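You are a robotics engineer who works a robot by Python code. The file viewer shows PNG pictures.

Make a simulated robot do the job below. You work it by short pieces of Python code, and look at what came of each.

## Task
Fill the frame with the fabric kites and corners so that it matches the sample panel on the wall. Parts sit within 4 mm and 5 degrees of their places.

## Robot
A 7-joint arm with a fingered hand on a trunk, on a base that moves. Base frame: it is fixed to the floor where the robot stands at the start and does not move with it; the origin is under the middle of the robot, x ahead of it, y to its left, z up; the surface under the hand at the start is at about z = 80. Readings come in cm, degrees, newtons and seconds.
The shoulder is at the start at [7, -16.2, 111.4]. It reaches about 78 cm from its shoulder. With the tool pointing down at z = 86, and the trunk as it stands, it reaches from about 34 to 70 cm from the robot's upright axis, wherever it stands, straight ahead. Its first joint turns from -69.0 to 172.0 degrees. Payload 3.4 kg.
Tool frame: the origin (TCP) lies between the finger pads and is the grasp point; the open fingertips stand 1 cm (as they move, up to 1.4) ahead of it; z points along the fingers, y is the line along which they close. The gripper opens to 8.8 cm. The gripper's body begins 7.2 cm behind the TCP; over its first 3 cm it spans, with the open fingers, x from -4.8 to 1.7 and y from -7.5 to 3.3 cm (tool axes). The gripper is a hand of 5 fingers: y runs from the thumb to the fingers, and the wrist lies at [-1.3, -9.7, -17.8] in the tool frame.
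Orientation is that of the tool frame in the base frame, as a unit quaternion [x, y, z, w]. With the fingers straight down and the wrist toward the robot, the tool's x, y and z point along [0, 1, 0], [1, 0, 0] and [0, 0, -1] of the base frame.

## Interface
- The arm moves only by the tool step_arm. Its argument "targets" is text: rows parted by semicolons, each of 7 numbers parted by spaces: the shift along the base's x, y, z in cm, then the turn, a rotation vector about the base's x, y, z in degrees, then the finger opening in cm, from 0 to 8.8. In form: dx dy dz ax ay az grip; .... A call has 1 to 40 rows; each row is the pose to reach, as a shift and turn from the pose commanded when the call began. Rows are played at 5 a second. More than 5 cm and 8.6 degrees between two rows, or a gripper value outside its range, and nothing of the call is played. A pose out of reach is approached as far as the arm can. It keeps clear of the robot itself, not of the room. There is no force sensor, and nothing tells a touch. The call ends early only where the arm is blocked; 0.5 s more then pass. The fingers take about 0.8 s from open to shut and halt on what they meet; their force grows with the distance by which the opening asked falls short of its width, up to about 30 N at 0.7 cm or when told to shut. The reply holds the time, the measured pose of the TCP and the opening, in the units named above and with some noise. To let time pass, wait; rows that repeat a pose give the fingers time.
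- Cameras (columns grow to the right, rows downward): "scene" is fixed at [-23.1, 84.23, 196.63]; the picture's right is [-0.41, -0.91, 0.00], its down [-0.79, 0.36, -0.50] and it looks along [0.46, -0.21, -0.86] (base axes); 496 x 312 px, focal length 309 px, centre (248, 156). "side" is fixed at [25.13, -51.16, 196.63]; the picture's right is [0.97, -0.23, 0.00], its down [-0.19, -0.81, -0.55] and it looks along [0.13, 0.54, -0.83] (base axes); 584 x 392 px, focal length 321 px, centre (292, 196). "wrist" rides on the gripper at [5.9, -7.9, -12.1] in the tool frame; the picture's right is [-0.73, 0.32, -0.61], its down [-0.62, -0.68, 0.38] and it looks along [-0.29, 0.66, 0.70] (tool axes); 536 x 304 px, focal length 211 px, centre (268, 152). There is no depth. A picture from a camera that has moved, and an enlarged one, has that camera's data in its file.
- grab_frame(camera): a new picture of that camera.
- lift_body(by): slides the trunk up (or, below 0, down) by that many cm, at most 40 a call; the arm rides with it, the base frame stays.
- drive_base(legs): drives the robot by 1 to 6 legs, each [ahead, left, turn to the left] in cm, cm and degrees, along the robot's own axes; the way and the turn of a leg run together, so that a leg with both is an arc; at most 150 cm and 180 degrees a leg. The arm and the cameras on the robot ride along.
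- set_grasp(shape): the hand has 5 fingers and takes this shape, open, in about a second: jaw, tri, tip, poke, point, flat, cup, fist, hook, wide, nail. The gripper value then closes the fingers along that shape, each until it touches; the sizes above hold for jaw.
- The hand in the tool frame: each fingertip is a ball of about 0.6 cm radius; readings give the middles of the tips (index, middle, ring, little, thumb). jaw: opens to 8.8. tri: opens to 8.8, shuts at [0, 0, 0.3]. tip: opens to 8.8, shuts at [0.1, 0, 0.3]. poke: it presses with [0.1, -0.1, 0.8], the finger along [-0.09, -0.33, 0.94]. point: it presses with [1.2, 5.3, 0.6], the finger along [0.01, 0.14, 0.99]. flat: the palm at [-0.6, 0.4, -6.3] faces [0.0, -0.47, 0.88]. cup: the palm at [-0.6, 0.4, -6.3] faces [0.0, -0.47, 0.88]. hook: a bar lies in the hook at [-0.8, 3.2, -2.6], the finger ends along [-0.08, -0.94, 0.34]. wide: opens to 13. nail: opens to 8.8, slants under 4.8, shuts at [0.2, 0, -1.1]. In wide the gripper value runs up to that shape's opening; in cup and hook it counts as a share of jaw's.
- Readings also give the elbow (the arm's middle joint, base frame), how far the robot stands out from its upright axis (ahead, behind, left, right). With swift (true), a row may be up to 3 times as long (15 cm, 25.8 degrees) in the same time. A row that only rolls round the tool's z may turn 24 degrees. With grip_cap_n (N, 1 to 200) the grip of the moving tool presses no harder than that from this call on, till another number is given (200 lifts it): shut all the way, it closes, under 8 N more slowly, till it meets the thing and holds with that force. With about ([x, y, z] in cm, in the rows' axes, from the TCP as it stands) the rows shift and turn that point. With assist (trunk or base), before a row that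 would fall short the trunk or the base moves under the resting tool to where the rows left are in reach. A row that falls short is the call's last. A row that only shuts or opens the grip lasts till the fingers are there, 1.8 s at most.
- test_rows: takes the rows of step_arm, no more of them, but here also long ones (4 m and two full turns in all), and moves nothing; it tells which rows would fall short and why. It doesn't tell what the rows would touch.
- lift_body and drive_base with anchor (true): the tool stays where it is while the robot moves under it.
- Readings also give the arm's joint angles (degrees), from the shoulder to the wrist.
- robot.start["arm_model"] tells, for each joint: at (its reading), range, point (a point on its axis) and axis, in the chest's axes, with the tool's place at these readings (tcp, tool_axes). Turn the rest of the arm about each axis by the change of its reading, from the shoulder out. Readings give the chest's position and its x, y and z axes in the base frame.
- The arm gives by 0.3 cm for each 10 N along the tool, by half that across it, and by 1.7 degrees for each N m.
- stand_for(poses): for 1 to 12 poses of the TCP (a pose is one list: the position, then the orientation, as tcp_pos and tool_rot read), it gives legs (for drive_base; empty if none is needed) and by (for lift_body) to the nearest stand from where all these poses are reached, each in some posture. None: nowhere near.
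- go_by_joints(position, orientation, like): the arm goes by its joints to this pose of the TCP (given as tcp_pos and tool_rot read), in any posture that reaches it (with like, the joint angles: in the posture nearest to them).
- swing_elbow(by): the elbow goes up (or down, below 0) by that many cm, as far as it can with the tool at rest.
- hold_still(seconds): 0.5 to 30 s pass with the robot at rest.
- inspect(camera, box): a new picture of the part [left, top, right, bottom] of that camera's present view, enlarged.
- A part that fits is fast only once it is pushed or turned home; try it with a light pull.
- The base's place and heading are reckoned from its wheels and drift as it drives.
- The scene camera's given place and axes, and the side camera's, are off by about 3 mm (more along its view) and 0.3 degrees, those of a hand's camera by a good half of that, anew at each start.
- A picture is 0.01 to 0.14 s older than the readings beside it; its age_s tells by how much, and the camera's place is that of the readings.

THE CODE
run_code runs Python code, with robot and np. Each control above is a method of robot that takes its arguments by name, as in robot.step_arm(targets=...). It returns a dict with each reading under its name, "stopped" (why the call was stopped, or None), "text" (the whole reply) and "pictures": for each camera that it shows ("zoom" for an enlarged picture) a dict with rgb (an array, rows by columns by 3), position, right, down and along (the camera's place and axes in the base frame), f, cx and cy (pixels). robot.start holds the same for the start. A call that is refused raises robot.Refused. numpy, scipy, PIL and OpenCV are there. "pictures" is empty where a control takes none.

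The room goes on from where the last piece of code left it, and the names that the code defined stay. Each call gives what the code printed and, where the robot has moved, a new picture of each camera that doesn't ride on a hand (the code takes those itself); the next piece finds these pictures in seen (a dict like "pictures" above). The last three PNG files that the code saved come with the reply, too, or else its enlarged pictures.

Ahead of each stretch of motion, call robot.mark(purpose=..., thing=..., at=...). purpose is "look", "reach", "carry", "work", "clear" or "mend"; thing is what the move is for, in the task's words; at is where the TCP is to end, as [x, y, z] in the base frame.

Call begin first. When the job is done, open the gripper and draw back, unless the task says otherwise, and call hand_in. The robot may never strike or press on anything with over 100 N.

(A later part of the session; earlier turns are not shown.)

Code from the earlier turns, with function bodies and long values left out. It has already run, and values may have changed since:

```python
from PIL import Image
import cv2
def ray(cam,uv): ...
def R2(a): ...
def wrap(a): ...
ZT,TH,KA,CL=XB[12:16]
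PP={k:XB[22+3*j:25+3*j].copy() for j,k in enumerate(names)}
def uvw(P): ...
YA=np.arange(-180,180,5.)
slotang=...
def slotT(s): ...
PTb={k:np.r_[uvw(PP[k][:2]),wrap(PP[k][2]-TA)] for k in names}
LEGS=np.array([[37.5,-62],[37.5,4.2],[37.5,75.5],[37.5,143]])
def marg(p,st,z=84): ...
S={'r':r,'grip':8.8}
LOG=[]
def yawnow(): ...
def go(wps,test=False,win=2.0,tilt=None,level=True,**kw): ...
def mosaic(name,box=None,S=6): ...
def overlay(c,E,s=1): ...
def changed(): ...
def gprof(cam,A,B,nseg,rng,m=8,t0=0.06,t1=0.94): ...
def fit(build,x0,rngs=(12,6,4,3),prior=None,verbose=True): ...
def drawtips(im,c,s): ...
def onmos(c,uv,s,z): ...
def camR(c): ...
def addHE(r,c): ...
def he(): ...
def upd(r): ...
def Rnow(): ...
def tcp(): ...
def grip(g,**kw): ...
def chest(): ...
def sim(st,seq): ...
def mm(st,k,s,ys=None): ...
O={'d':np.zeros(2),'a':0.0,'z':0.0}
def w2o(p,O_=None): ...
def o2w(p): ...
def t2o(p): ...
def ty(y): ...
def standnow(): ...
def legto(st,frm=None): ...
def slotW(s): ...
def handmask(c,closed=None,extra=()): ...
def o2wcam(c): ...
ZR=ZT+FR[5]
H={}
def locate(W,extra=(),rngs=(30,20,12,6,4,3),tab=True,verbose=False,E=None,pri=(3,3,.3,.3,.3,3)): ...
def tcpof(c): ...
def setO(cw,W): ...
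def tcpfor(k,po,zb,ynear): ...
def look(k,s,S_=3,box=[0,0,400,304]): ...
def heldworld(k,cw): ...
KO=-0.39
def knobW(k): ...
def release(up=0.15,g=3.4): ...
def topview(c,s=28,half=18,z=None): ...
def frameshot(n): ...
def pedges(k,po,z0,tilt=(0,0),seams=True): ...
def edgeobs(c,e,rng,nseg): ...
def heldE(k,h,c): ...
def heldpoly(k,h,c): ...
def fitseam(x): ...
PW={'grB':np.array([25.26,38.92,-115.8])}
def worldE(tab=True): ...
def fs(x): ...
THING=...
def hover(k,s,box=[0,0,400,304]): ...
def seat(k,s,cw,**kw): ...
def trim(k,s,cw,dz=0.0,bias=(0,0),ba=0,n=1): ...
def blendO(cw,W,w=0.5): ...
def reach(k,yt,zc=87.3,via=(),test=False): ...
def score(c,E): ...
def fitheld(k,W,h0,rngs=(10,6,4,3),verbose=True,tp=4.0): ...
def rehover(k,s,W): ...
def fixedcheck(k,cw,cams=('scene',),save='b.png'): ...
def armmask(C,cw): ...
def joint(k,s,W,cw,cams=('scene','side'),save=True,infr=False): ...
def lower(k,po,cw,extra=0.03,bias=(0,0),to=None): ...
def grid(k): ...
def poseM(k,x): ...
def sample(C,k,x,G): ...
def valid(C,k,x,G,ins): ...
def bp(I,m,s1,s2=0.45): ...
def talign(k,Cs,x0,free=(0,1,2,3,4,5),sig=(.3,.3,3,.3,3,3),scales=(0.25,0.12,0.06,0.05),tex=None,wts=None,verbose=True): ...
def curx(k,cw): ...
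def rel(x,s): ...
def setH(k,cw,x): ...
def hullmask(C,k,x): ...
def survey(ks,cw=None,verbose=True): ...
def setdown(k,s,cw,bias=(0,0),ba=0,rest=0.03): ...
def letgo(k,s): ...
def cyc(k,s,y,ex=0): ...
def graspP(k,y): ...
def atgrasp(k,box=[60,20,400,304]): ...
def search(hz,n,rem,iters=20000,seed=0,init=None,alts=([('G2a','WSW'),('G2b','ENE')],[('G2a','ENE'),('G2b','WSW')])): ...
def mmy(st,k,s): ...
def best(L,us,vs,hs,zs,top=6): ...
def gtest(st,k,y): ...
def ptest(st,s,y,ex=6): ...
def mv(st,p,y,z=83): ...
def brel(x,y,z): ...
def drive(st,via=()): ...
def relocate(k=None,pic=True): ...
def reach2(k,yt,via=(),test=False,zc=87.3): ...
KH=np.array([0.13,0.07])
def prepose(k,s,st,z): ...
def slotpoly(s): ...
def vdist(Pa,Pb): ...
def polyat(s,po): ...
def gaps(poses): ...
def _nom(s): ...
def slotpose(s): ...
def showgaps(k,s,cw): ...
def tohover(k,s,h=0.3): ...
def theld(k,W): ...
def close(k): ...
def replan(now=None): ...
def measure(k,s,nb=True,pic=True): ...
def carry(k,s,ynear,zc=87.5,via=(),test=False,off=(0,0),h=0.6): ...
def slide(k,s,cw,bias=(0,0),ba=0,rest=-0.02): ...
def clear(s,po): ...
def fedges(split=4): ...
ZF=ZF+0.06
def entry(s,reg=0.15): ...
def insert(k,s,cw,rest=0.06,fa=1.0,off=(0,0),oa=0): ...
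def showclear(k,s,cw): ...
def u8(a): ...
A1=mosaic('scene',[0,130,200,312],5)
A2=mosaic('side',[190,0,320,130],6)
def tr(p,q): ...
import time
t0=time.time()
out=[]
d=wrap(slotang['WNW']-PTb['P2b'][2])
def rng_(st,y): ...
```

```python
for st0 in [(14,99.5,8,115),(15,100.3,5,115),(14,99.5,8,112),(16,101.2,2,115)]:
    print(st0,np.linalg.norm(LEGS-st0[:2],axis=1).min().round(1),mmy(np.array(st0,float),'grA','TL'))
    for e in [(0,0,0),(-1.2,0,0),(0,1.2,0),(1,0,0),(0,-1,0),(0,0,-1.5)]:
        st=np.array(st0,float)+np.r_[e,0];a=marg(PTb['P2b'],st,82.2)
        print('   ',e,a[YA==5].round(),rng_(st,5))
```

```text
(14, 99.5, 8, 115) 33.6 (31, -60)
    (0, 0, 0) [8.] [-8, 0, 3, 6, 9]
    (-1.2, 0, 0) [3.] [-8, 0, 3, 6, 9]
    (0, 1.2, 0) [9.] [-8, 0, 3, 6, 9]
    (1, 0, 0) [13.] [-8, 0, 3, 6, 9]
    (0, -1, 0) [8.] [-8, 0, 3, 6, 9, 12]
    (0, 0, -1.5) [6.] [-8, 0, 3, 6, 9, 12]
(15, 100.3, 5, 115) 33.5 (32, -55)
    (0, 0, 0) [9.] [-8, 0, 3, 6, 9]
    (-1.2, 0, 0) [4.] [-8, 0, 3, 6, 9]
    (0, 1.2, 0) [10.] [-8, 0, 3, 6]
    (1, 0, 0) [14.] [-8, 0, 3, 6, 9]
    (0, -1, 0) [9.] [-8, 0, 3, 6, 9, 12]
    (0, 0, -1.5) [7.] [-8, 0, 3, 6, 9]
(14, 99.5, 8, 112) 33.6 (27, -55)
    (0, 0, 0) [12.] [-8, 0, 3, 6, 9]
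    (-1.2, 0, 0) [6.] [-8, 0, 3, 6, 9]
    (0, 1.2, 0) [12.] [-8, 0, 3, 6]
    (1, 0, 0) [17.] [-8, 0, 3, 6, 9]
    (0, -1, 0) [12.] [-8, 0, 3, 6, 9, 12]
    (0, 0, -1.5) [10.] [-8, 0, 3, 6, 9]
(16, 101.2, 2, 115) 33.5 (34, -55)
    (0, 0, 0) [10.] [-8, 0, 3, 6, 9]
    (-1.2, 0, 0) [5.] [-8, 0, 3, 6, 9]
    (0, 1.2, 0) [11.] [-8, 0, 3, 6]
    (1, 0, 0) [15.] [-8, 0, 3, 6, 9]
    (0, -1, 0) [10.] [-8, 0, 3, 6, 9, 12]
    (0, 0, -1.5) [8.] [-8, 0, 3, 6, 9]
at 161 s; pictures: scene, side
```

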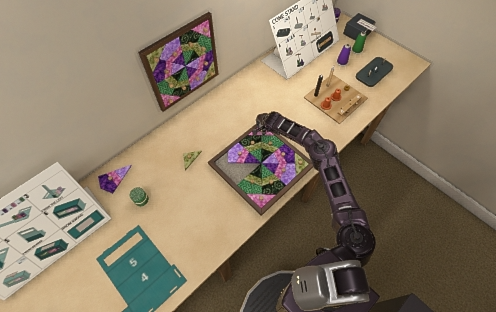

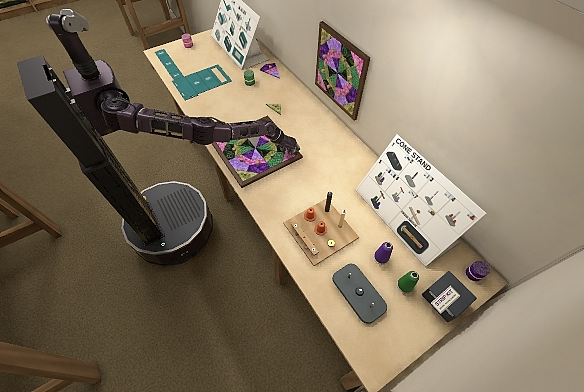

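```python
p=tcp();y0=yawnow();P=brel(61,-33,90.0);yb=chest()[1]-12
robot.mark(purpose='clear',thing=THING['pk'],at=P.round(1).tolist())
r=go([(p+[0,0,2.6],y0,3.4,1.5),(np.r_[p[:2]*.8+P[:2]*.2,88],y0+2,3.6,3),(P,yb,3.6,3)],win=1.6)
survey(list(PW),None)
robot.mark(purpose='reach',thing=THING['P2'],at=np.r_[w2o(knobW('P2b')),82.2].round(1).tolist())
r=drive((15,100,6),via=[(3.5,89.5,4)])
W=mosaic('wrist',None,2);Image.fromarray(overlay(o2wcam(W),worldE(),1.3)).save('a.png')
```

```text
t 162.9 stop None tcp [40.8, 54.61, 90.35] yaw 8.03 grip 3.46 q [89.8, 55.1, -103.9, 79.7, -116.3, 48.7, -129.8] elbow [11.26, 36.49, 114.48] base [-27.78, 64.36, 20.3] chest z 115.03
   joints allow a turn about the tool's z of [80.0, -20.0]
  grB BR (u,v) [-0.04  0.01] ang -0.19 over floor -0.02 tilt [0.05 0.02] [(5853, 0.98), (6204, 0.97)]
  P1a NNW (u,v) [0.   0.05] ang 0.78 over floor -0.01 tilt [0.06 0.05] [(18437, 0.99), (17992, 0.48)]
  G1a NNE (u,v) [0.   0.04] ang 0.21 over floor -0.02 tilt [-0.01 -0.02] [(18096, 0.77), (18118, 0.98)]
  P2a ESE (u,v) [-0.08  0.  ] ang 0.59 over floor -0.01 tilt [0.07 0.01] [(18090, 0.99), (18204, 0.98)]
  G2a ENE (u,v) [ 0.03 -0.02] ang -0.90 over floor -0.02 tilt [-0.01 -0.03] [(17654, 0.85), (17813, 0.98)]
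  pkA BL (u,v) [-0.03  0.03] ang -0.53 over floor -0.01 tilt [-0.01  0.01] [(5818, 0.98), (5201, 0.98)]
  P1b SSE (u,v) [-0.05 -0.08] ang -0.10 over floor -0.01 tilt [0.01 0.  ] [(18383, 0.99), (17807, 0.98)]
  G1b SSW (u,v) [-0.09 -0.09] ang -0.00 over floor -0.02 tilt [-0.01  0.02] [(18215, 0.99), (18094, 0.96)]
  G2b WSW (u,v) [0.01 0.07] ang 0.29 over floor -0.01 tilt [0.03 0.06] [(18251, 1.0), (18251, 0.97)]
  pkB TR (u,v) [0.03 0.02] ang -0.02 over floor -0.02 tilt [0.05 0.08] [(5689, 0.01), (5339, 0.97)]
leg [ 9.1 19.6] 4.3 min dist to table legs 36.8 max u 3.5
leg [12.4  9.5] 2.0 min dist to table legs 33.3 max u 15.0
t 165.9 stop None tcp [49.71, 97.6, 90.13] yaw 14.38 grip 3.46 q [89.7, 55.0, -103.9, 79.6, -116.2, 48.7, -129.8] elbow [22.28, 76.41, 114.22] base [-19.83, 99.7, 26.2] chest z 115.0
stand (odometry) [ 15.1 100.1   6.  115. ]
at 166 s; pictures: scene, side, a.png
```

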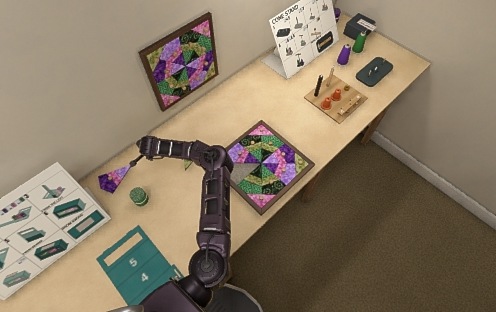

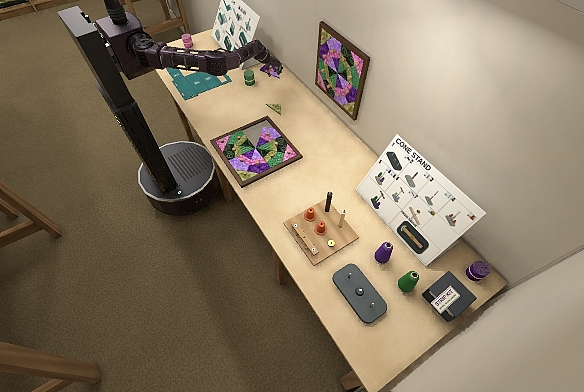

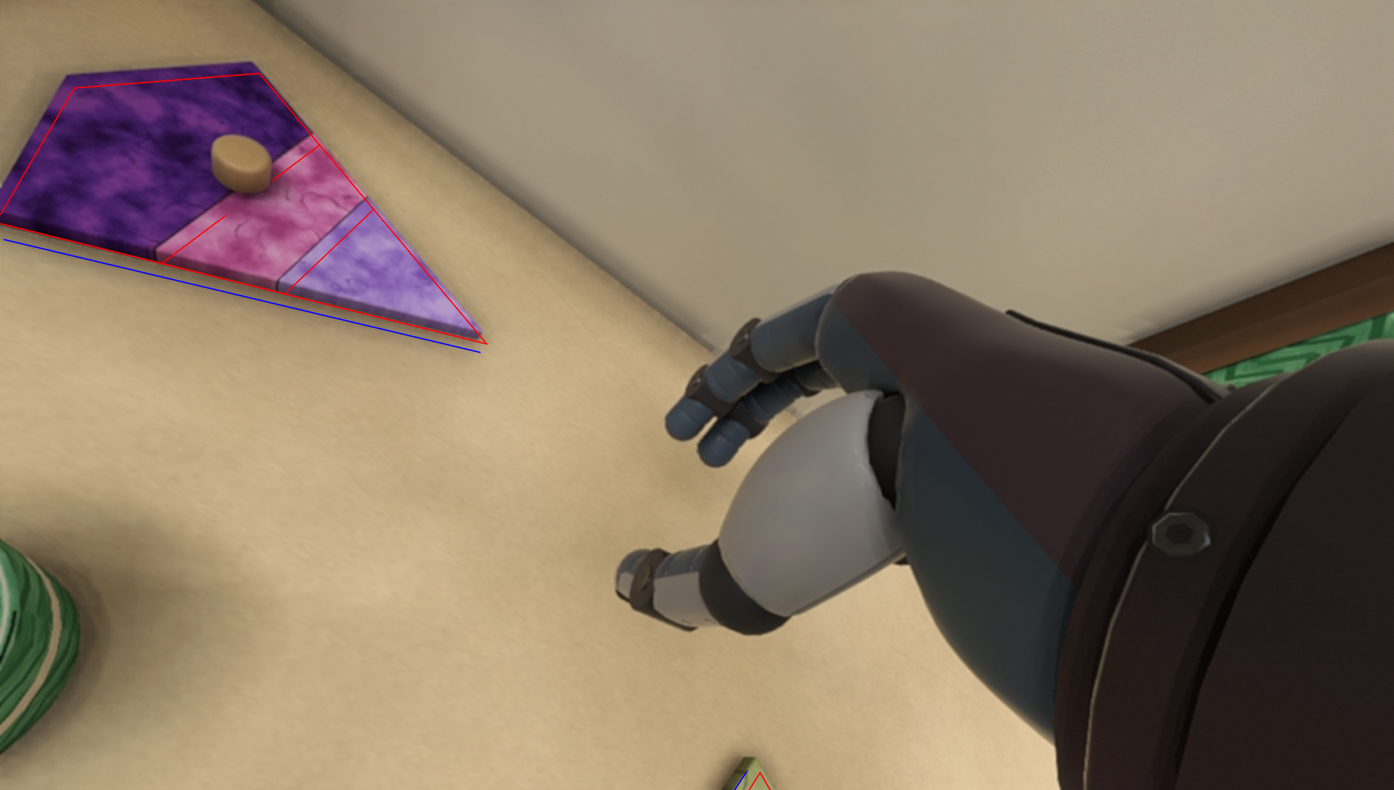

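```python
O0=dict(O)
W,cw=relocate()
print(O0,O)
Wm=handmask(W);po=np.r_[w2o(PP['P2b']),PP['P2b'][2]+O['a'],ZT+O['z'],0,0]
x=talign('P2b',[Wm],po,scales=(0.4,0.25,0.12,0.06));print((x-po).round(2))
st=standnow();print(st,rng_(st,5),rng_(st,7))
A=reach2('P2b',5,test=True,zc=87.0);print(np.c_[[uvw(o2w(a[:3])) for a in A],A[:,2],A[:,3]-ty(0)].round(1))
```

```text
d [-0.29 -0.54  0.03  0.1   0.01 -0.45] score 264
O [0.98 1.92] 1.52 dz -0.17
stand [ 14.8 100.1   5.6 115. ]
{'d': array([0.33803842, 1.45176109]), 'a': np.float64(1.0681658572716755), 'z': np.float64(-0.1477593701584405)} {'d': array([0.98410047, 1.91505182]), 'a': np.float64(1.5176968002961075), 'z': np.float64(-0.1477593701584405)}
  tex P2b [(18061, 0.99)] sd [0.004 0.006 0.027 0.009 0.042 0.048]
[-0.03 -0.07 -0.22  0.05 -0.25 -0.14]
[ 14.78295464 100.11009608   5.56770803 115.        ] [-8, 0, 3, 6, 9] [-8, 0, 3, 6, 9]
9 rows: every row is in reach
[[79.2 74.5 89.9 -5.6]
 [80.6 77.6 89.2 -3.1]
 [82.1 81.2 88.4 -0.2]
 [83.7 84.7 87.6  2.7]
 [85.  87.7 86.5  4.6]
 [85.7 89.3 85.   5. ]
 [85.9 89.8 83.6  5. ]
 [85.9 89.8 82.4  5. ]
 [85.9 89.8 82.   5. ]]
at 166 s; pictures: scene, side, a.png
```

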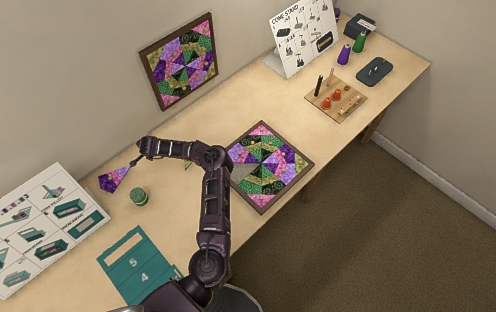

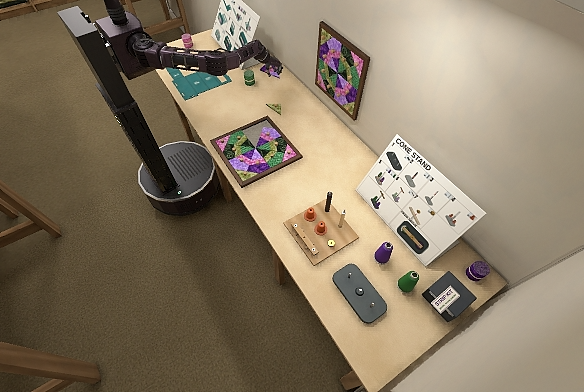

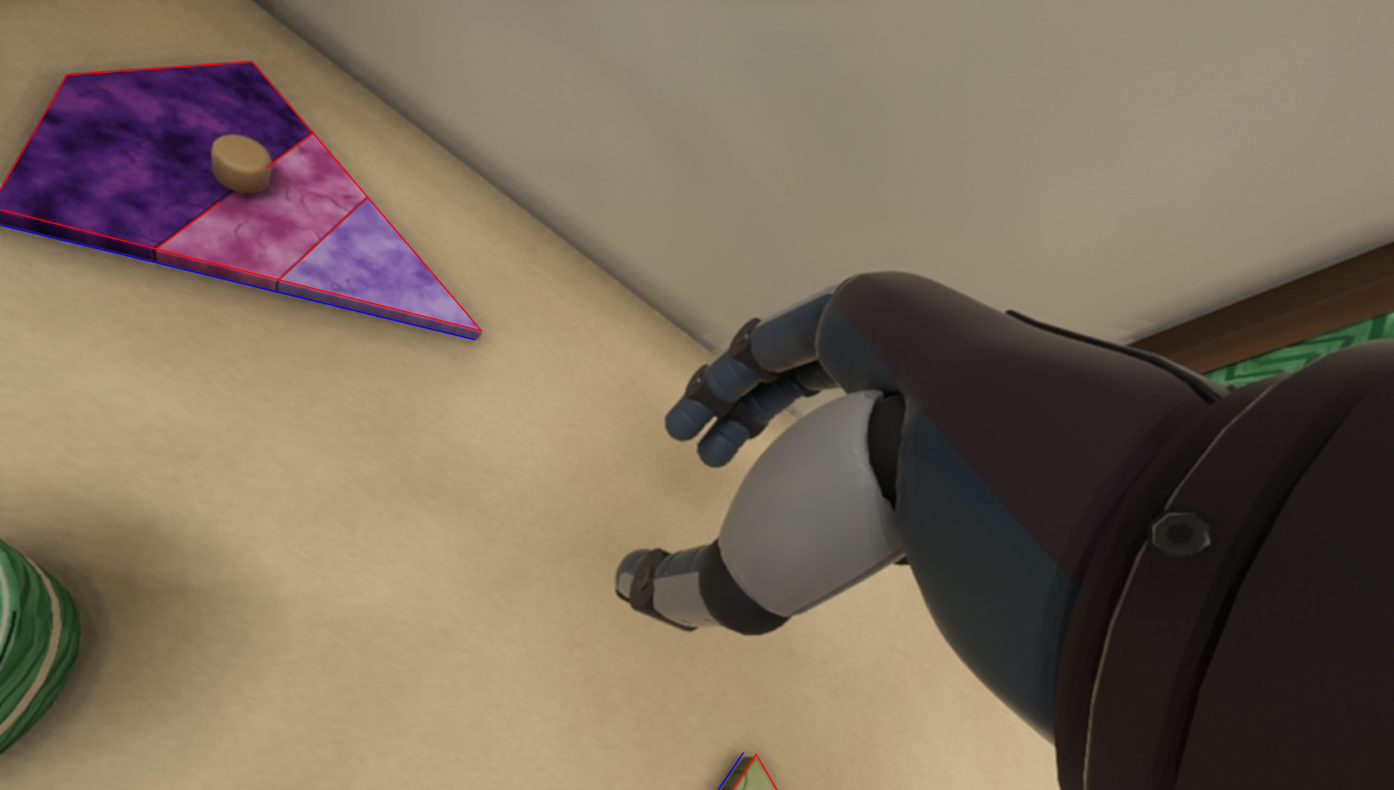

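```python
r=reach2('P2b',7,zc=87.0)
W,x=atgrasp('P2b')
survey(list(PW),o2wcam(W));replan('all');en=entry('WNW')
A2=mosaic('side',[200,10,320,120],6);A1=mosaic('scene',[40,110,180,220],6)
Image.fromarray(np.hstack([np.asarray(A1['rgb']),np.asarray(A2['rgb'])])).save('b.png')
```

```text
t 168.2 stop None tcp [50.47, 115.63, 82.05] yaw 27.99 grip 3.46 q [77.5, 21.8, -100.2, 42.6, -106.7, 37.5, -148.2] elbow [23.59, 93.36, 108.29] base [-19.83, 99.7, 26.2] chest z 115.0
   joints allow a turn about the tool's z of [40.0, -10.0]
  tex P2b [(9416, 0.96)] sd [0.011 0.003 0.057 0.013 0.1   0.142]
part [ 50.78 115.38 -67.62  80.07  -0.19  -0.14] minus expected [-0.07 -0.04 -0.26  0.12 -0.19 -0.14] knob in hand frame [ 0.11 -0.04] z -1.98
  grB BR (u,v) [-0.05  0.01] ang -0.20 over floor -0.02 tilt [ 0.07 -0.  ] [(5853, 0.98), (6204, 0.97)]
  P1a NNW (u,v) [0.02 0.05] ang 0.77 over floor -0.01 tilt [0.02 0.02] [(18438, 0.99), (17990, 0.99)]
  G1a NNE (u,v) [-0.    0.04] ang 0.20 over floor -0.02 tilt [ 0.04 -0.01] [(18095, 0.99), (18120, 0.97)]
  P2a ESE (u,v) [-0.08  0.  ] ang 0.59 over floor -0.01 tilt [0.08 0.  ] [(18090, 0.99), (18204, 0.98)]
  G2a ENE (u,v) [ 0.02 -0.02] ang -0.91 over floor -0.02 tilt [0.03 0.03] [(17653, 1.0), (17813, 0.97)]
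  pkA BL (u,v) [-0.03  0.03] ang -0.54 over floor -0.01 tilt [-0.01  0.02] [(5818, 0.98), (5201, 0.98)]
  P1b SSE (u,v) [-0.05 -0.08] ang -0.10 over floor -0.01 tilt [0. 0.] [(18383, 0.99), (17807, 0.98)]
  G1b SSW (u,v) [-0.09 -0.09] ang 0.00 over floor -0.02 tilt [-0.    0.02] [(18215, 0.99), (18094, 0.96)]
  G2b WSW (u,v) [0.01 0.07] ang 0.29 over floor -0.01 tilt [0.04 0.05] [(18251, 1.0), (18251, 0.97)]
  pkB TR (u,v) [0.02 0.02] ang -0.05 over floor -0.02 tilt [ 0.   -0.02] [(5692, 0.97), (5338, 0.97)]
target WNW [-0.09 -0.01] 0.78 {('WSW', 'WNW'): [0.22, 0.2], ('WNW', 'NNW'): [0.2, 0.21], ('TL', 'WNW'): [0.17, 0.21], ('WNW', 'rim'): [0.11, 0.19]}
target TL [-0.04 -0.02] 0.36 {('TL', 'WNW'): [0.17, 0.21], ('TL', 'NNW'): [0.15, 0.11], ('TL', 'rim'): [0.16, 0.11, 0.16, 0.11]}
entry WNW [ 0.04 -0.   -0.01] {'NNW': 0.17, 'NNE': 0.22, 'ESE': 0.4, 'ENE': 0.22, 'SSE': 0.44, 'SSW': 0.43, 'WSW': 0.23, 'rim': 0.15}
at 168 s; pictures: scene, side, a.png, b.png
```

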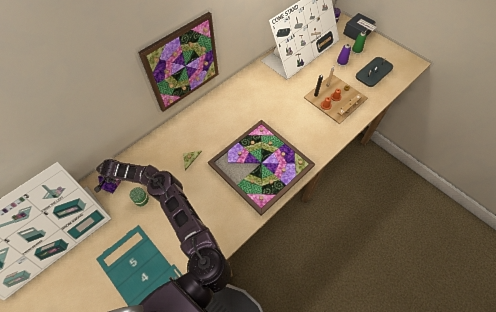

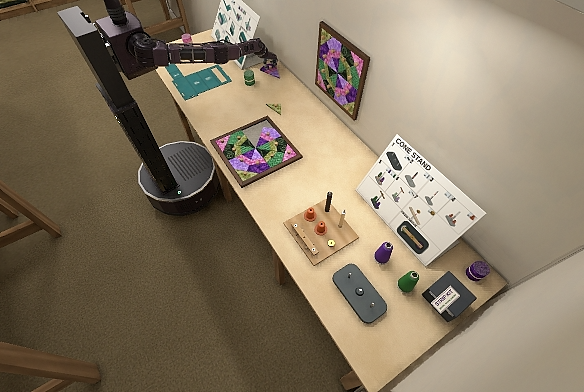

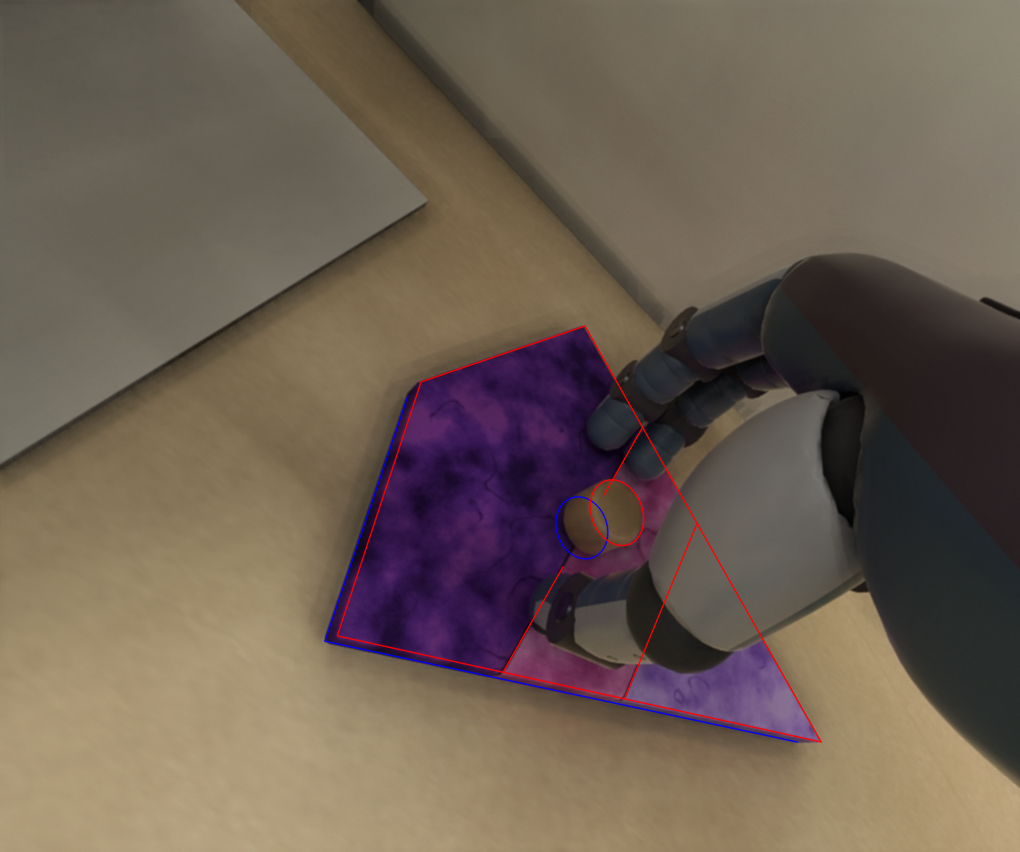

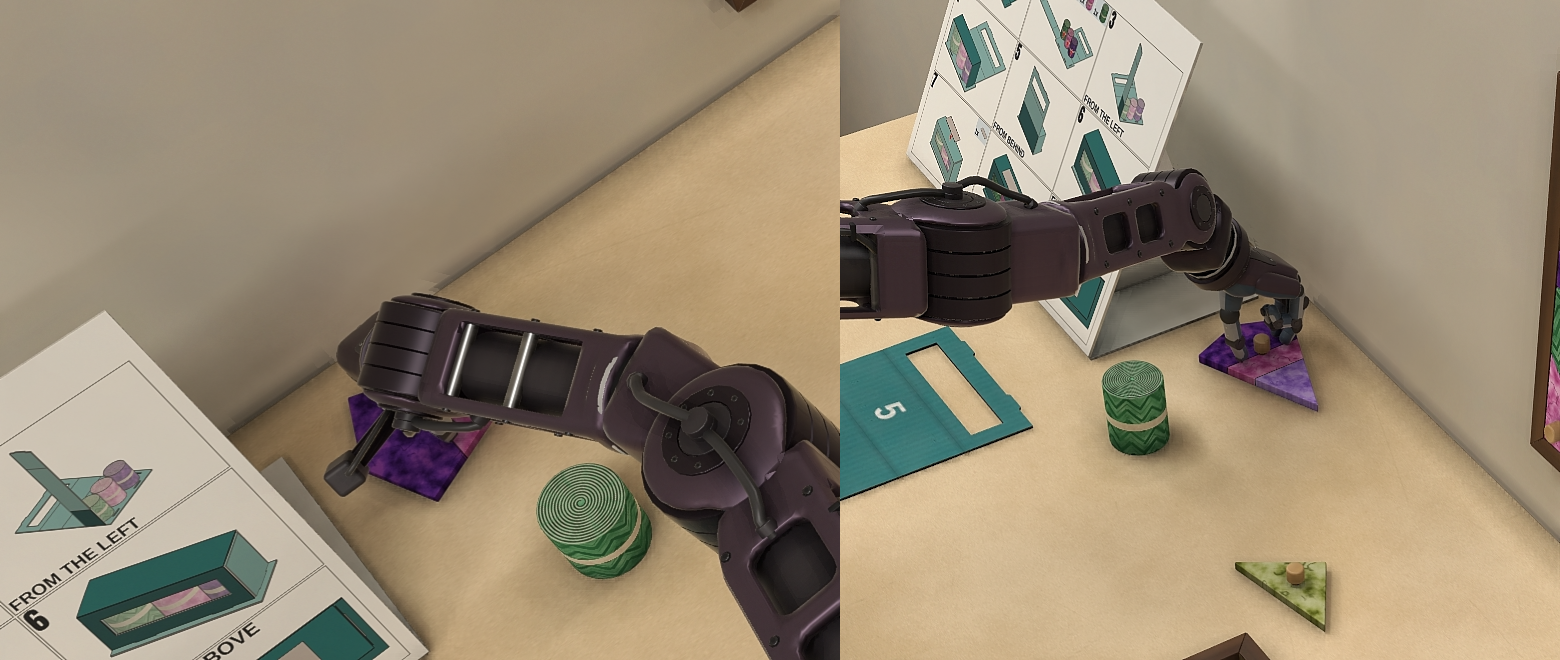

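```python
W=close('P2b')
V=[(np.r_[t2o([80,73])[:2],88.3],ty(0),0,3.5)]
A=carry('P2b','WNW',ty(-17),zc=88,via=V,off=en[:2],test=True);print(np.c_[[uvw(o2w(a[:3])) for a in A],A[:,2],A[:,3]-ty(0)].round(1))
assert abs(uvw(o2w(V[0][0]))-[80,73]).max()<0.5
r=carry('P2b','WNW',ty(-17),zc=88,via=V,off=en[:2])
W,cw=relocate('P2b',pic=False)
W,cw=measure('P2b','WNW');showclear('P2b','WNW',cw)
```

```text
t 169.7 stop None tcp [50.45, 115.62, 82.05] yaw 27.99 grip 0.68 q [77.5, 21.8, -100.2, 42.6, -106.7, 37.5, -148.1] elbow [23.59, 93.36, 108.29] base [-19.83, 99.7, 26.2] chest z 115.0
   joints allow a turn about the tool's z of [40.0, -10.0]
[[0.7, 0.8, 0.35], [-0.7, 0.87, 0.42], [-2.08, -0.58, -4.69], [-3.06, -0.8, -5.22], [0.05, -1.37, 0.31]]
held [ -0.03  -0.43 -95.38  -1.96  -0.26   0.17] (11476, 0.98)
21 rows: every row is in reach
[[ 85.8  89.9  82.5   7. ]
 [ 85.8  89.9  83.6   7. ]
 [ 85.4  89.4  85.3   6.9]
 [ 84.5  87.9  87.2   6.3]
 [ 83.5  85.2  88.    5.1]
 [ 82.5  81.9  88.1   3.7]
 [ 81.6  78.6  88.2   2.3]
 [ 80.6  75.2  88.3   0.9]
 [ 78.8  72.2  88.3  -0.7]
 [ 75.9  69.6  88.3  -2.4]
 [ 72.9  67.   88.2  -4.3]
 [ 69.9  64.4  88.2  -6.1]
 [ 66.8  61.9  88.2  -7.9]
 [ 63.8  59.3  88.1  -9.7]
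 [ 60.8  56.7  88.1 -11.6]
 [ 57.7  54.2  88.1 -13.4]
 [ 54.8  51.6  88.  -15.1]
 [ 52.8  49.9  87.2 -16.2]
 [ 52.2  49.2  85.6 -16.3]
 [ 52.   49.1  84.5 -16.3]
 [ 52.   49.1  84.2 -16.3]]
t 175.0 stop None tcp [33.59, 65.47, 84.27] yaw 4.70 grip 0.6 q [78.6, 107.1, -107.2, 100.6, -112.3, 27.6, -149.7] elbow [1.61, 58.55, 114.39] base [-19.83, 99.7, 26.2] chest z 114.2
   joints allow a turn about the tool's z of [70.0, 0.0]
held [  0.06  -0.41 -96.01  -2.     2.06   0.62] (11330, 0.98)
d [ 0.21 -0.05  0.02  0.11 -0.11  0.28] score 354
O [0.67 1.9 ] 1.24 dz -0.18
stand [ 14.5  99.7   5.8 114.2]
held [  0.05  -0.41 -95.99  -1.99   2.1    0.66] (11349, 0.99)
edges: d [-0.   -0.01 -0.    0.07 -0.12 -0.02] (u,v) [ 0.34 -0.21] ang -0.37 over floor 1.29 tilt [1.92 1.04]
    G2b WSW moved [0.01 0.   0.07] wrist offset [-0.05  0.    0.13  0.06  0.14  0.19] (8075, 0.99)
neighbours: (u,v) [ 0.29 -0.19] ang -0.37 over floor 1.36 tilt [1.92 1.04]
FINAL (u,v) [ 0.31 -0.19] ang -0.27 over floor 1.34 tilt [1.92 1.04] [(2661, 0.93), (11129, 0.91)]
{'NNW': -0.17, 'NNE': 0.04, 'ESE': 0.62, 'ENE': 0.26, 'SSE': 0.65, 'SSW': 0.64, 'WSW': 0.44, 'rim': 0.34}
at 175 s; pictures: scene, side, a.png
```

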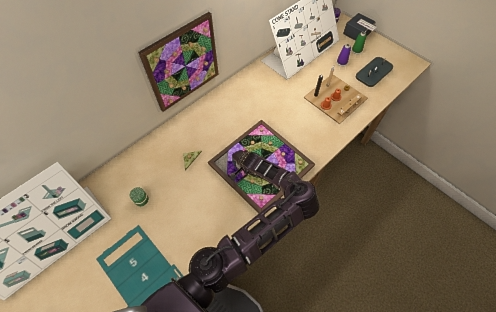

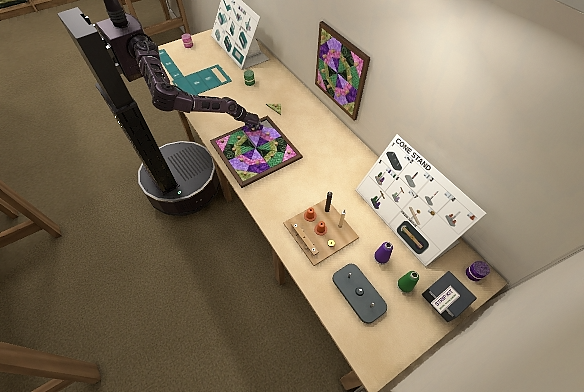

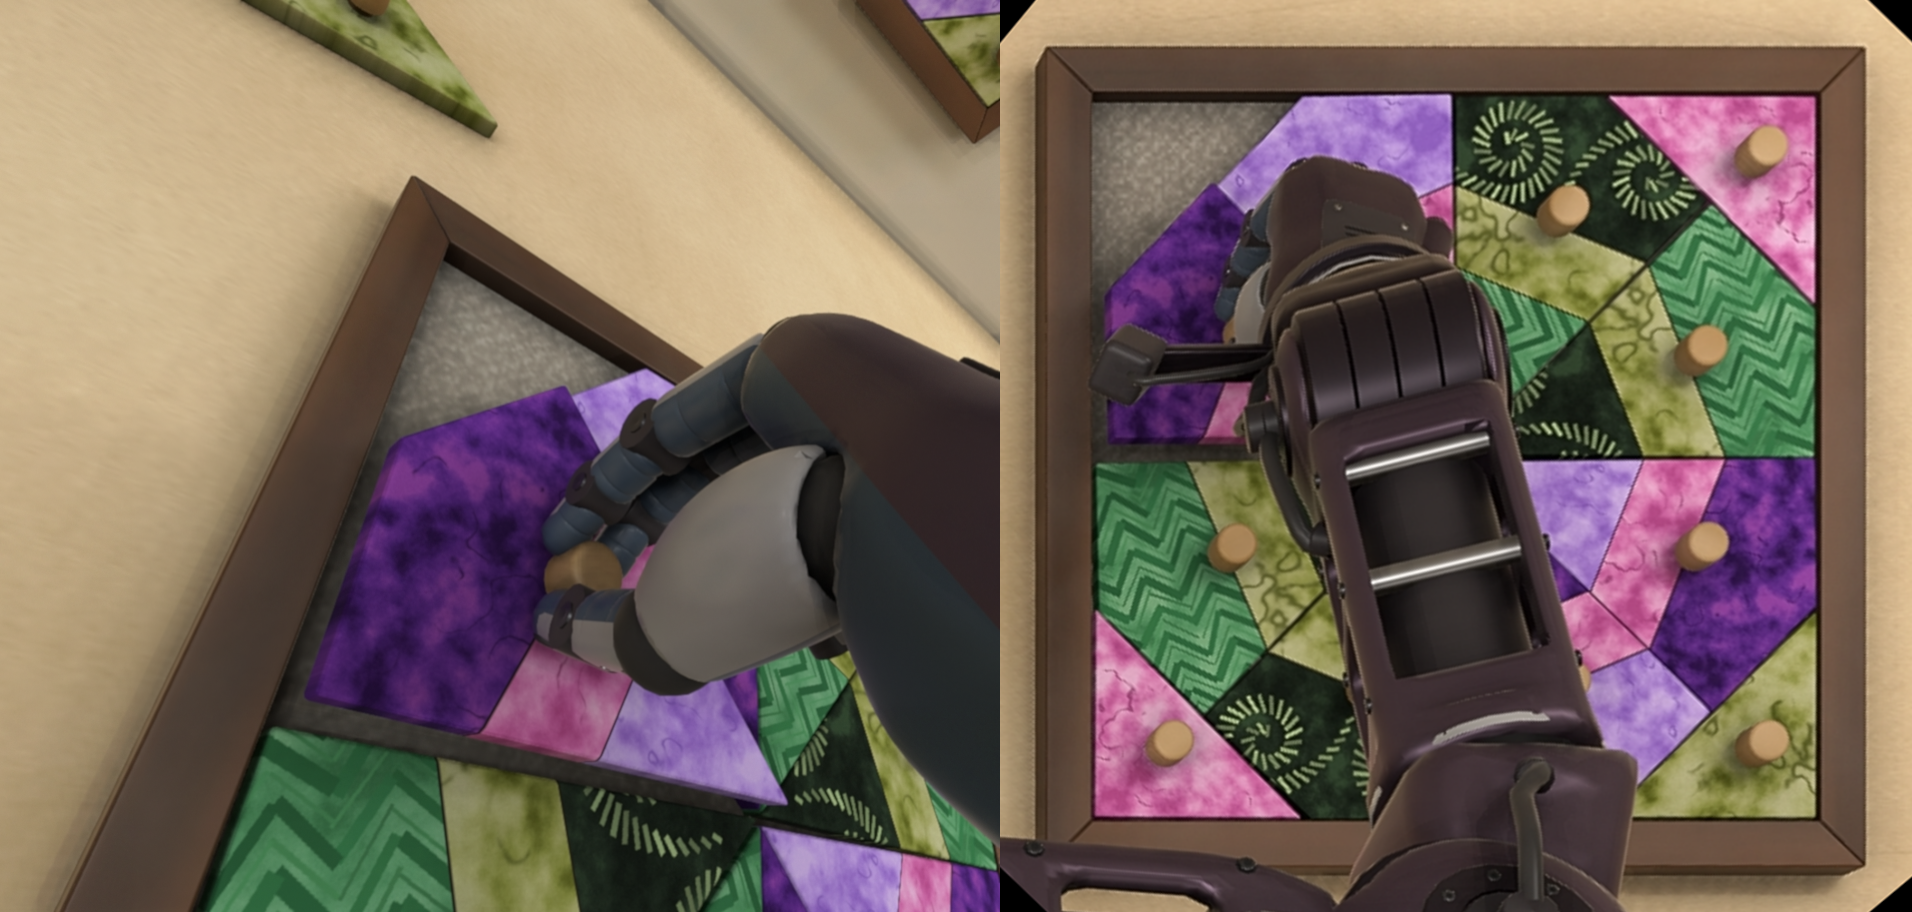

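```python
trim('P2b','WNW',cw,dz=-0.2,bias=(0.03,0.0),n=2)
W,cw=measure('P2b','WNW');showclear('P2b','WNW',cw)
```

```text
t 175.7 stop None tcp [33.29, 65.56, 83.94] yaw 4.62 grip 0.55 q [78.6, 107.3, -107.8, 101.1, -113.5, 27.2, -148.5] elbow [1.61, 58.55, 114.39] base [-19.83, 99.7, 26.2] chest z 114.2
   joints allow a turn about the tool's z of [70.0, 0.0]
asked [-0.33  0.08] 0.27 moved [-0.23  0.1  -0.02] 0.05
held [  0.1   -0.54 -91.14  -2.     1.47   0.93] (10969, 0.99)
edges: d [-0.05 -0.05 -0.15  0.07 -0.03  0.  ] (u,v) [ 0.1  -0.19] ang 4.56 over floor 1.11 tilt [1.26 1.15]
    G2b WSW moved [ 0.  0. -0.] wrist offset [0.02 0.03 0.1  0.04 0.1  0.25] (8435, 0.99)
neighbours: (u,v) [ 0.13 -0.17] ang 4.56 over floor 1.14 tilt [1.26 1.15]
FINAL (u,v) [ 0.14 -0.17] ang 4.59 over floor 1.13 tilt [1.26 1.16] [(2698, 0.93), (11287, 0.91)]
{'NNW': -0.67, 'NNE': -0.21, 'ENE': 0.5, 'WSW': -0.07, 'rim': 0.16}
at 176 s; pictures: scene, side, a.png
```

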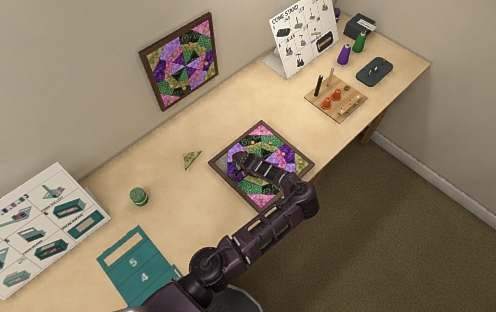

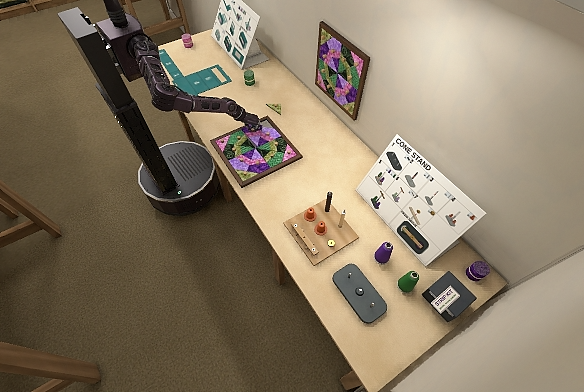

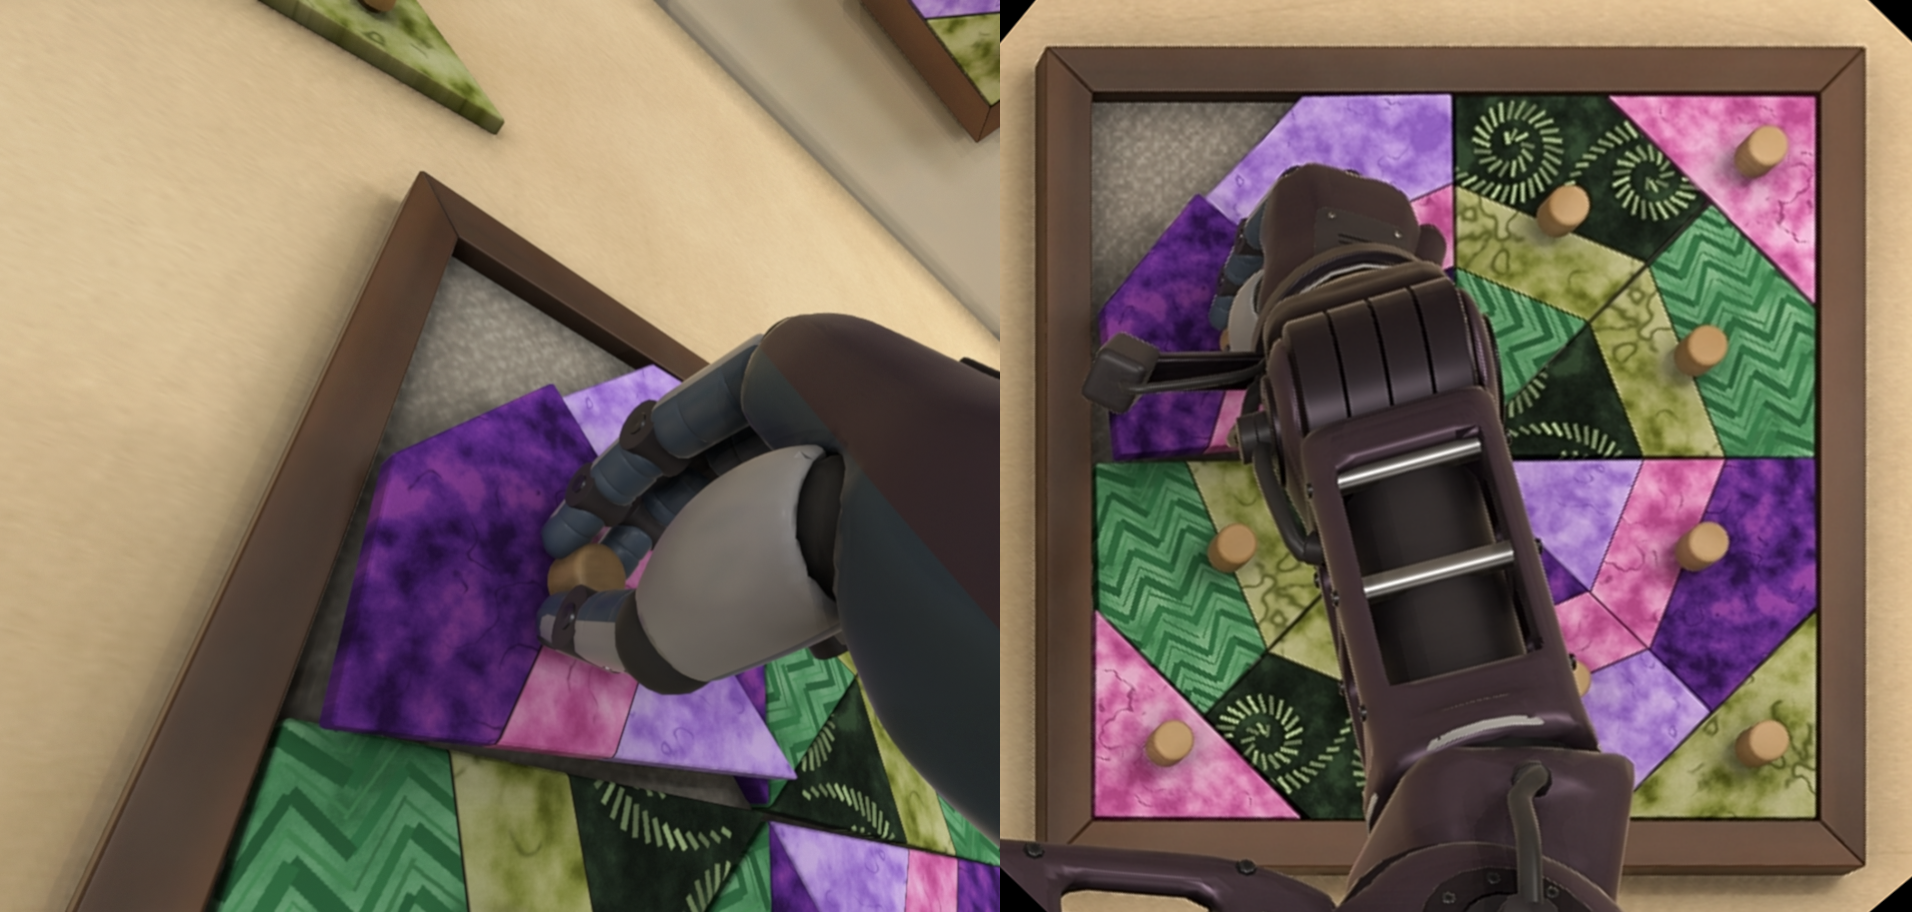

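```python
robot.mark(purpose='mend',thing=THING['P2'],at=tcp().round(1).tolist())
trim('P2b','WNW',cw,dz=0.0,bias=(0.03,0.0),n=6)
W,cw=measure('P2b','WNW');showclear('P2b','WNW',cw);print(robot.grab_frame(camera='wrist')['fingertips'])
```

```text
t 177.3 stop None tcp [33.11, 65.65, 83.96] yaw 0.16 grip 0.55 q [80.5, 107.5, -109.3, 103.0, -121.3, 29.7, -137.6] elbow [1.22, 58.64, 114.66] base [-19.83, 99.7, 26.2] chest z 114.2
   joints allow a turn about the tool's z of [70.0, 0.0]
asked [-0.12  0.13] -4.59 moved [-0.07  0.12 -0.08] -4.35
held [  0.05  -0.52 -97.37  -1.99   0.84   0.06] (11373, 0.99)
edges: d [-0.01  0.01 -0.12  0.09  0.01 -0.11] (u,v) [0.03 0.03] ang -6.13 over floor 1.05 tilt [1.02 0.09]
    G2b WSW moved [0.   0.   0.04] wrist offset [-0.02  0.03  0.13  0.02  0.1   0.06] (8209, 0.96)
neighbours: (u,v) [0.02 0.07] ang -6.13 over floor 1.06 tilt [1.02 0.09]
FINAL (u,v) [0.02 0.06] ang -6.12 over floor 1.05 tilt [1.02 0.09] [(2346, 0.96), (11444, 0.9)]
{'NNW': -0.32, 'SSE': 0.69, 'SSW': 0.05, 'WSW': -0.71, 'rim': -0.19}
Traceback (most recent call last):
  File "code109", line 3, in <module>
    W,cw=measure('P2b','WNW');showclear('P2b','WNW',cw);print(robot.grab_frame(camera='wrist')['fingertips'])
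                                                              ~~~~~~~~~~~~~~~~~~~~~~~~~~~~~~~~^^^^^^^^^^^^^^
KeyError: 'fingertips'
at 177 s; pictures: scene, side, a.png
```

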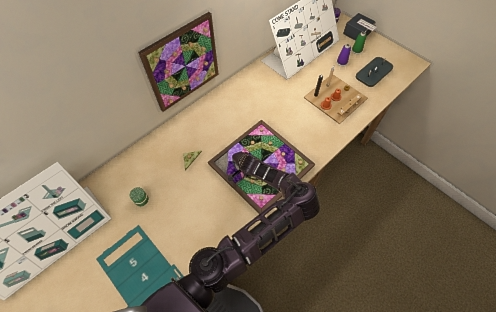

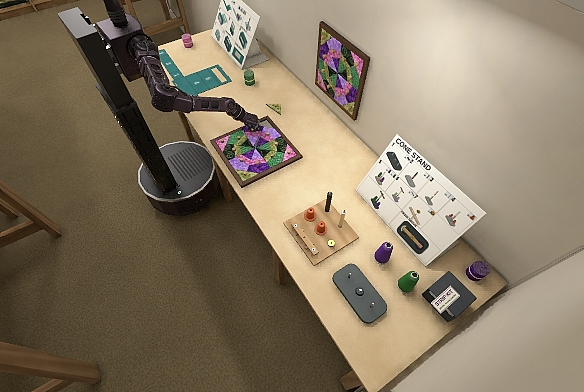

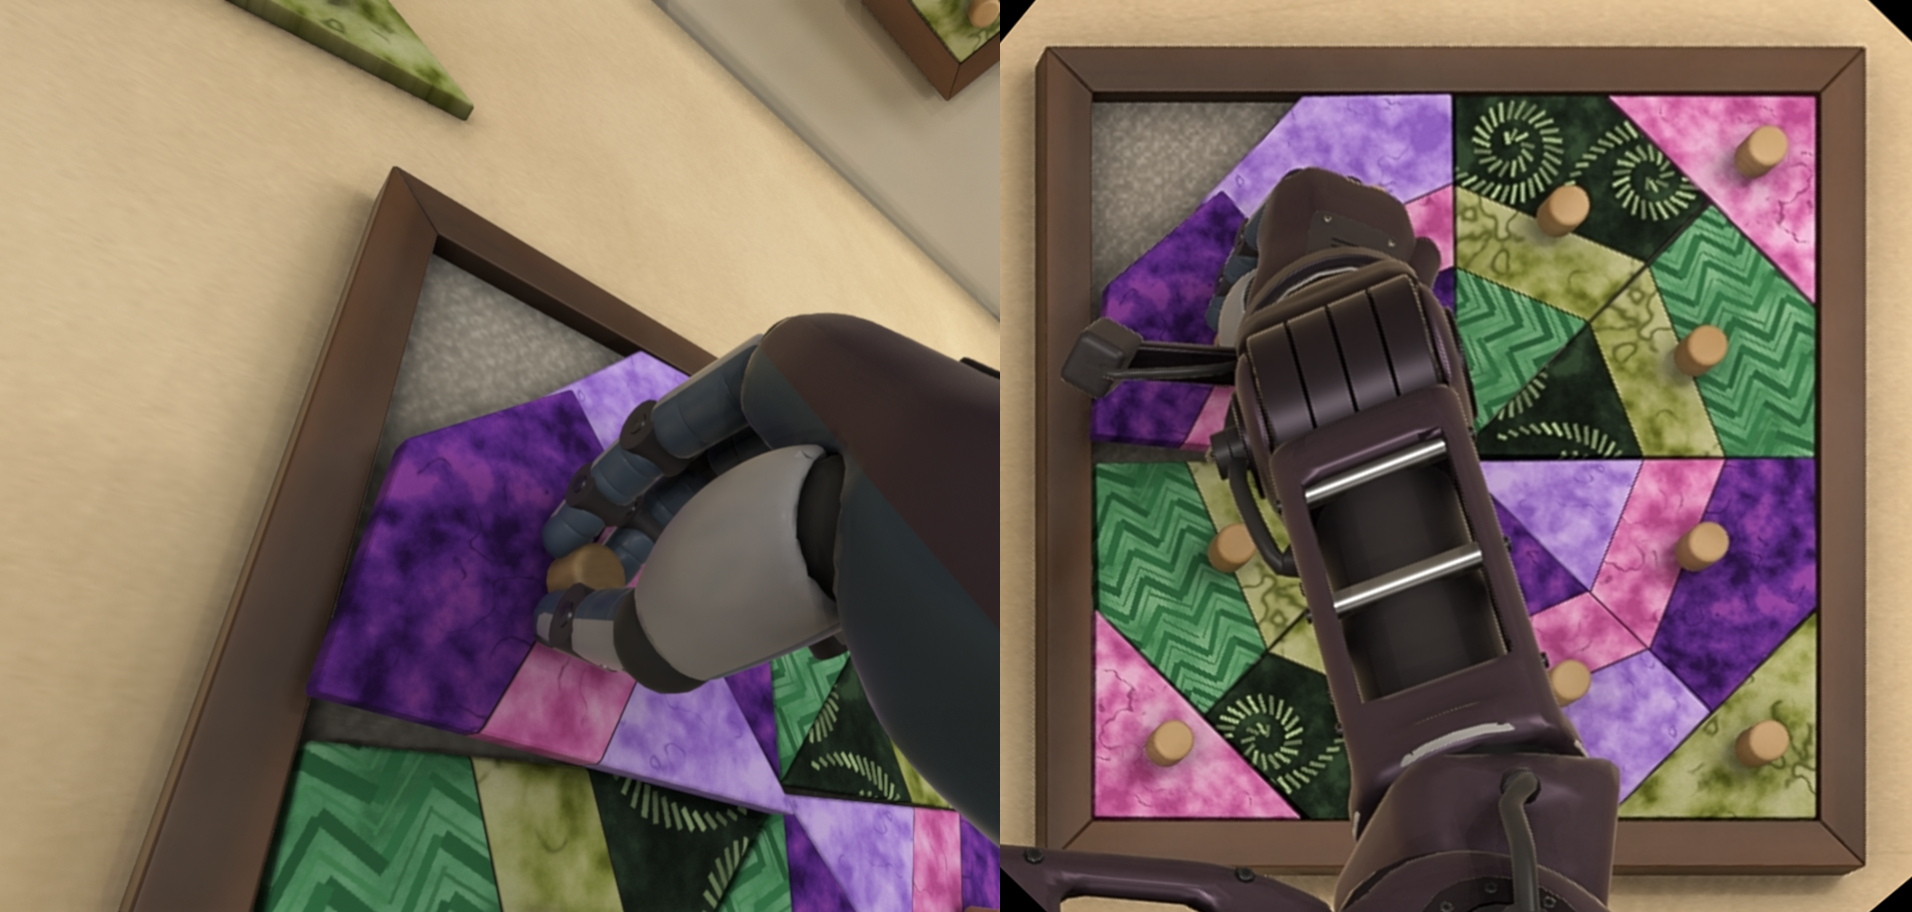

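```python
print(KO,KH,ZR-ZF,TH)
rr=[v for v in list(S.values())+list(globals().values()) if isinstance(v,dict) and 'fingertips' in v]
for v in rr:print(v['t'],v['fingertips'],v['grip_width'])
for v in LOG[-12:]:print('LOG',v['t'],[v['fingertips'][i] for i in(0,1,4)],v['grip_width'])
h=H['P2b'];print('knob (fwd,left)',h[:2]+R2(h[2])@[KO,0])
Z=mosaic('wrist',[225,140,315,230],6);Z2=mosaic('side',[235,105,275,145],6)
Image.fromarray(np.hstack([cv2.resize(np.asarray(Z['rgb']),(800,800),interpolation=cv2.INTER_CUBIC),cv2.resize(np.asarray(Z2['rgb']),(800,800),interpolation=cv2.INTER_CUBIC)])).save('a.png')
```

```text
-0.39 [0.13 0.07] 0.789999999999992 0.8454022110203568
177.3 [[0.72, 0.7, 0.26], [-0.88, 0.86, 0.46], [-2.12, -0.43, -5.47], [-3.06, -0.46, -6.02], [-0.11, -1.21, 0.34]] 0.55
175.0 [[0.76, 0.68, 0.32], [-0.7, 0.87, 0.42], [-2.12, -0.43, -5.47], [-3.06, -0.46, -6.02], [-0.15, -1.23, 0.26]] 0.6
LOG 104.8 [[0.68, 1.1, 0.23], [-0.73, 0.95, 0.33], [0.05, -1.07, 0.21]] 0.98
LOG 111.1 [[0.75, 2.28, 0.29], [-0.71, 2.4, 0.28], [0.0, -2.55, 0.16]] 3.58
LOG 117.1 [[0.79, 0.9, 0.3], [-0.71, 0.85, 0.34], [0.03, -1.21, 0.16]] 0.96
LOG 124.0 [[0.67, 2.4, 0.27], [-0.79, 2.43, 0.29], [-0.01, -2.39, 0.22]] 3.55
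LOG 130.6 [[0.78, 0.86, 0.29], [-0.63, 0.79, 0.34], [0.0, -1.32, 0.17]] 0.73
LOG 138.3 [[0.69, 2.21, 0.35], [-0.74, 2.42, 0.44], [0.01, -2.37, 0.37]] 3.49
LOG 142.9 [[0.7, 0.94, 0.24], [-0.76, 0.89, 0.22], [-0.02, -1.09, 0.2]] 0.92
LOG 150.4 [[0.84, 2.47, 0.26], [-0.71, 2.34, 0.33], [-0.04, -2.41, 0.22]] 3.61
LOG 156.5 [[0.83, 0.82, 0.21], [-0.78, 0.67, 0.42], [-0.1, -1.19, 0.18]] 0.74
LOG 162.9 [[0.66, 2.41, 0.29], [-0.7, 2.41, 0.42], [-0.01, -2.34, 0.34]] 3.46
LOG 168.2 [[0.66, 2.41, 0.29], [-0.7, 2.41, 0.42], [-0.01, -2.34, 0.34]] 3.46
LOG 175.0 [[0.76, 0.68, 0.32], [-0.7, 0.87, 0.42], [-0.15, -1.23, 0.26]] 0.6
knob (fwd,left) [ 0.10046076 -0.13398105]
at 177 s; pictures: a.png
```

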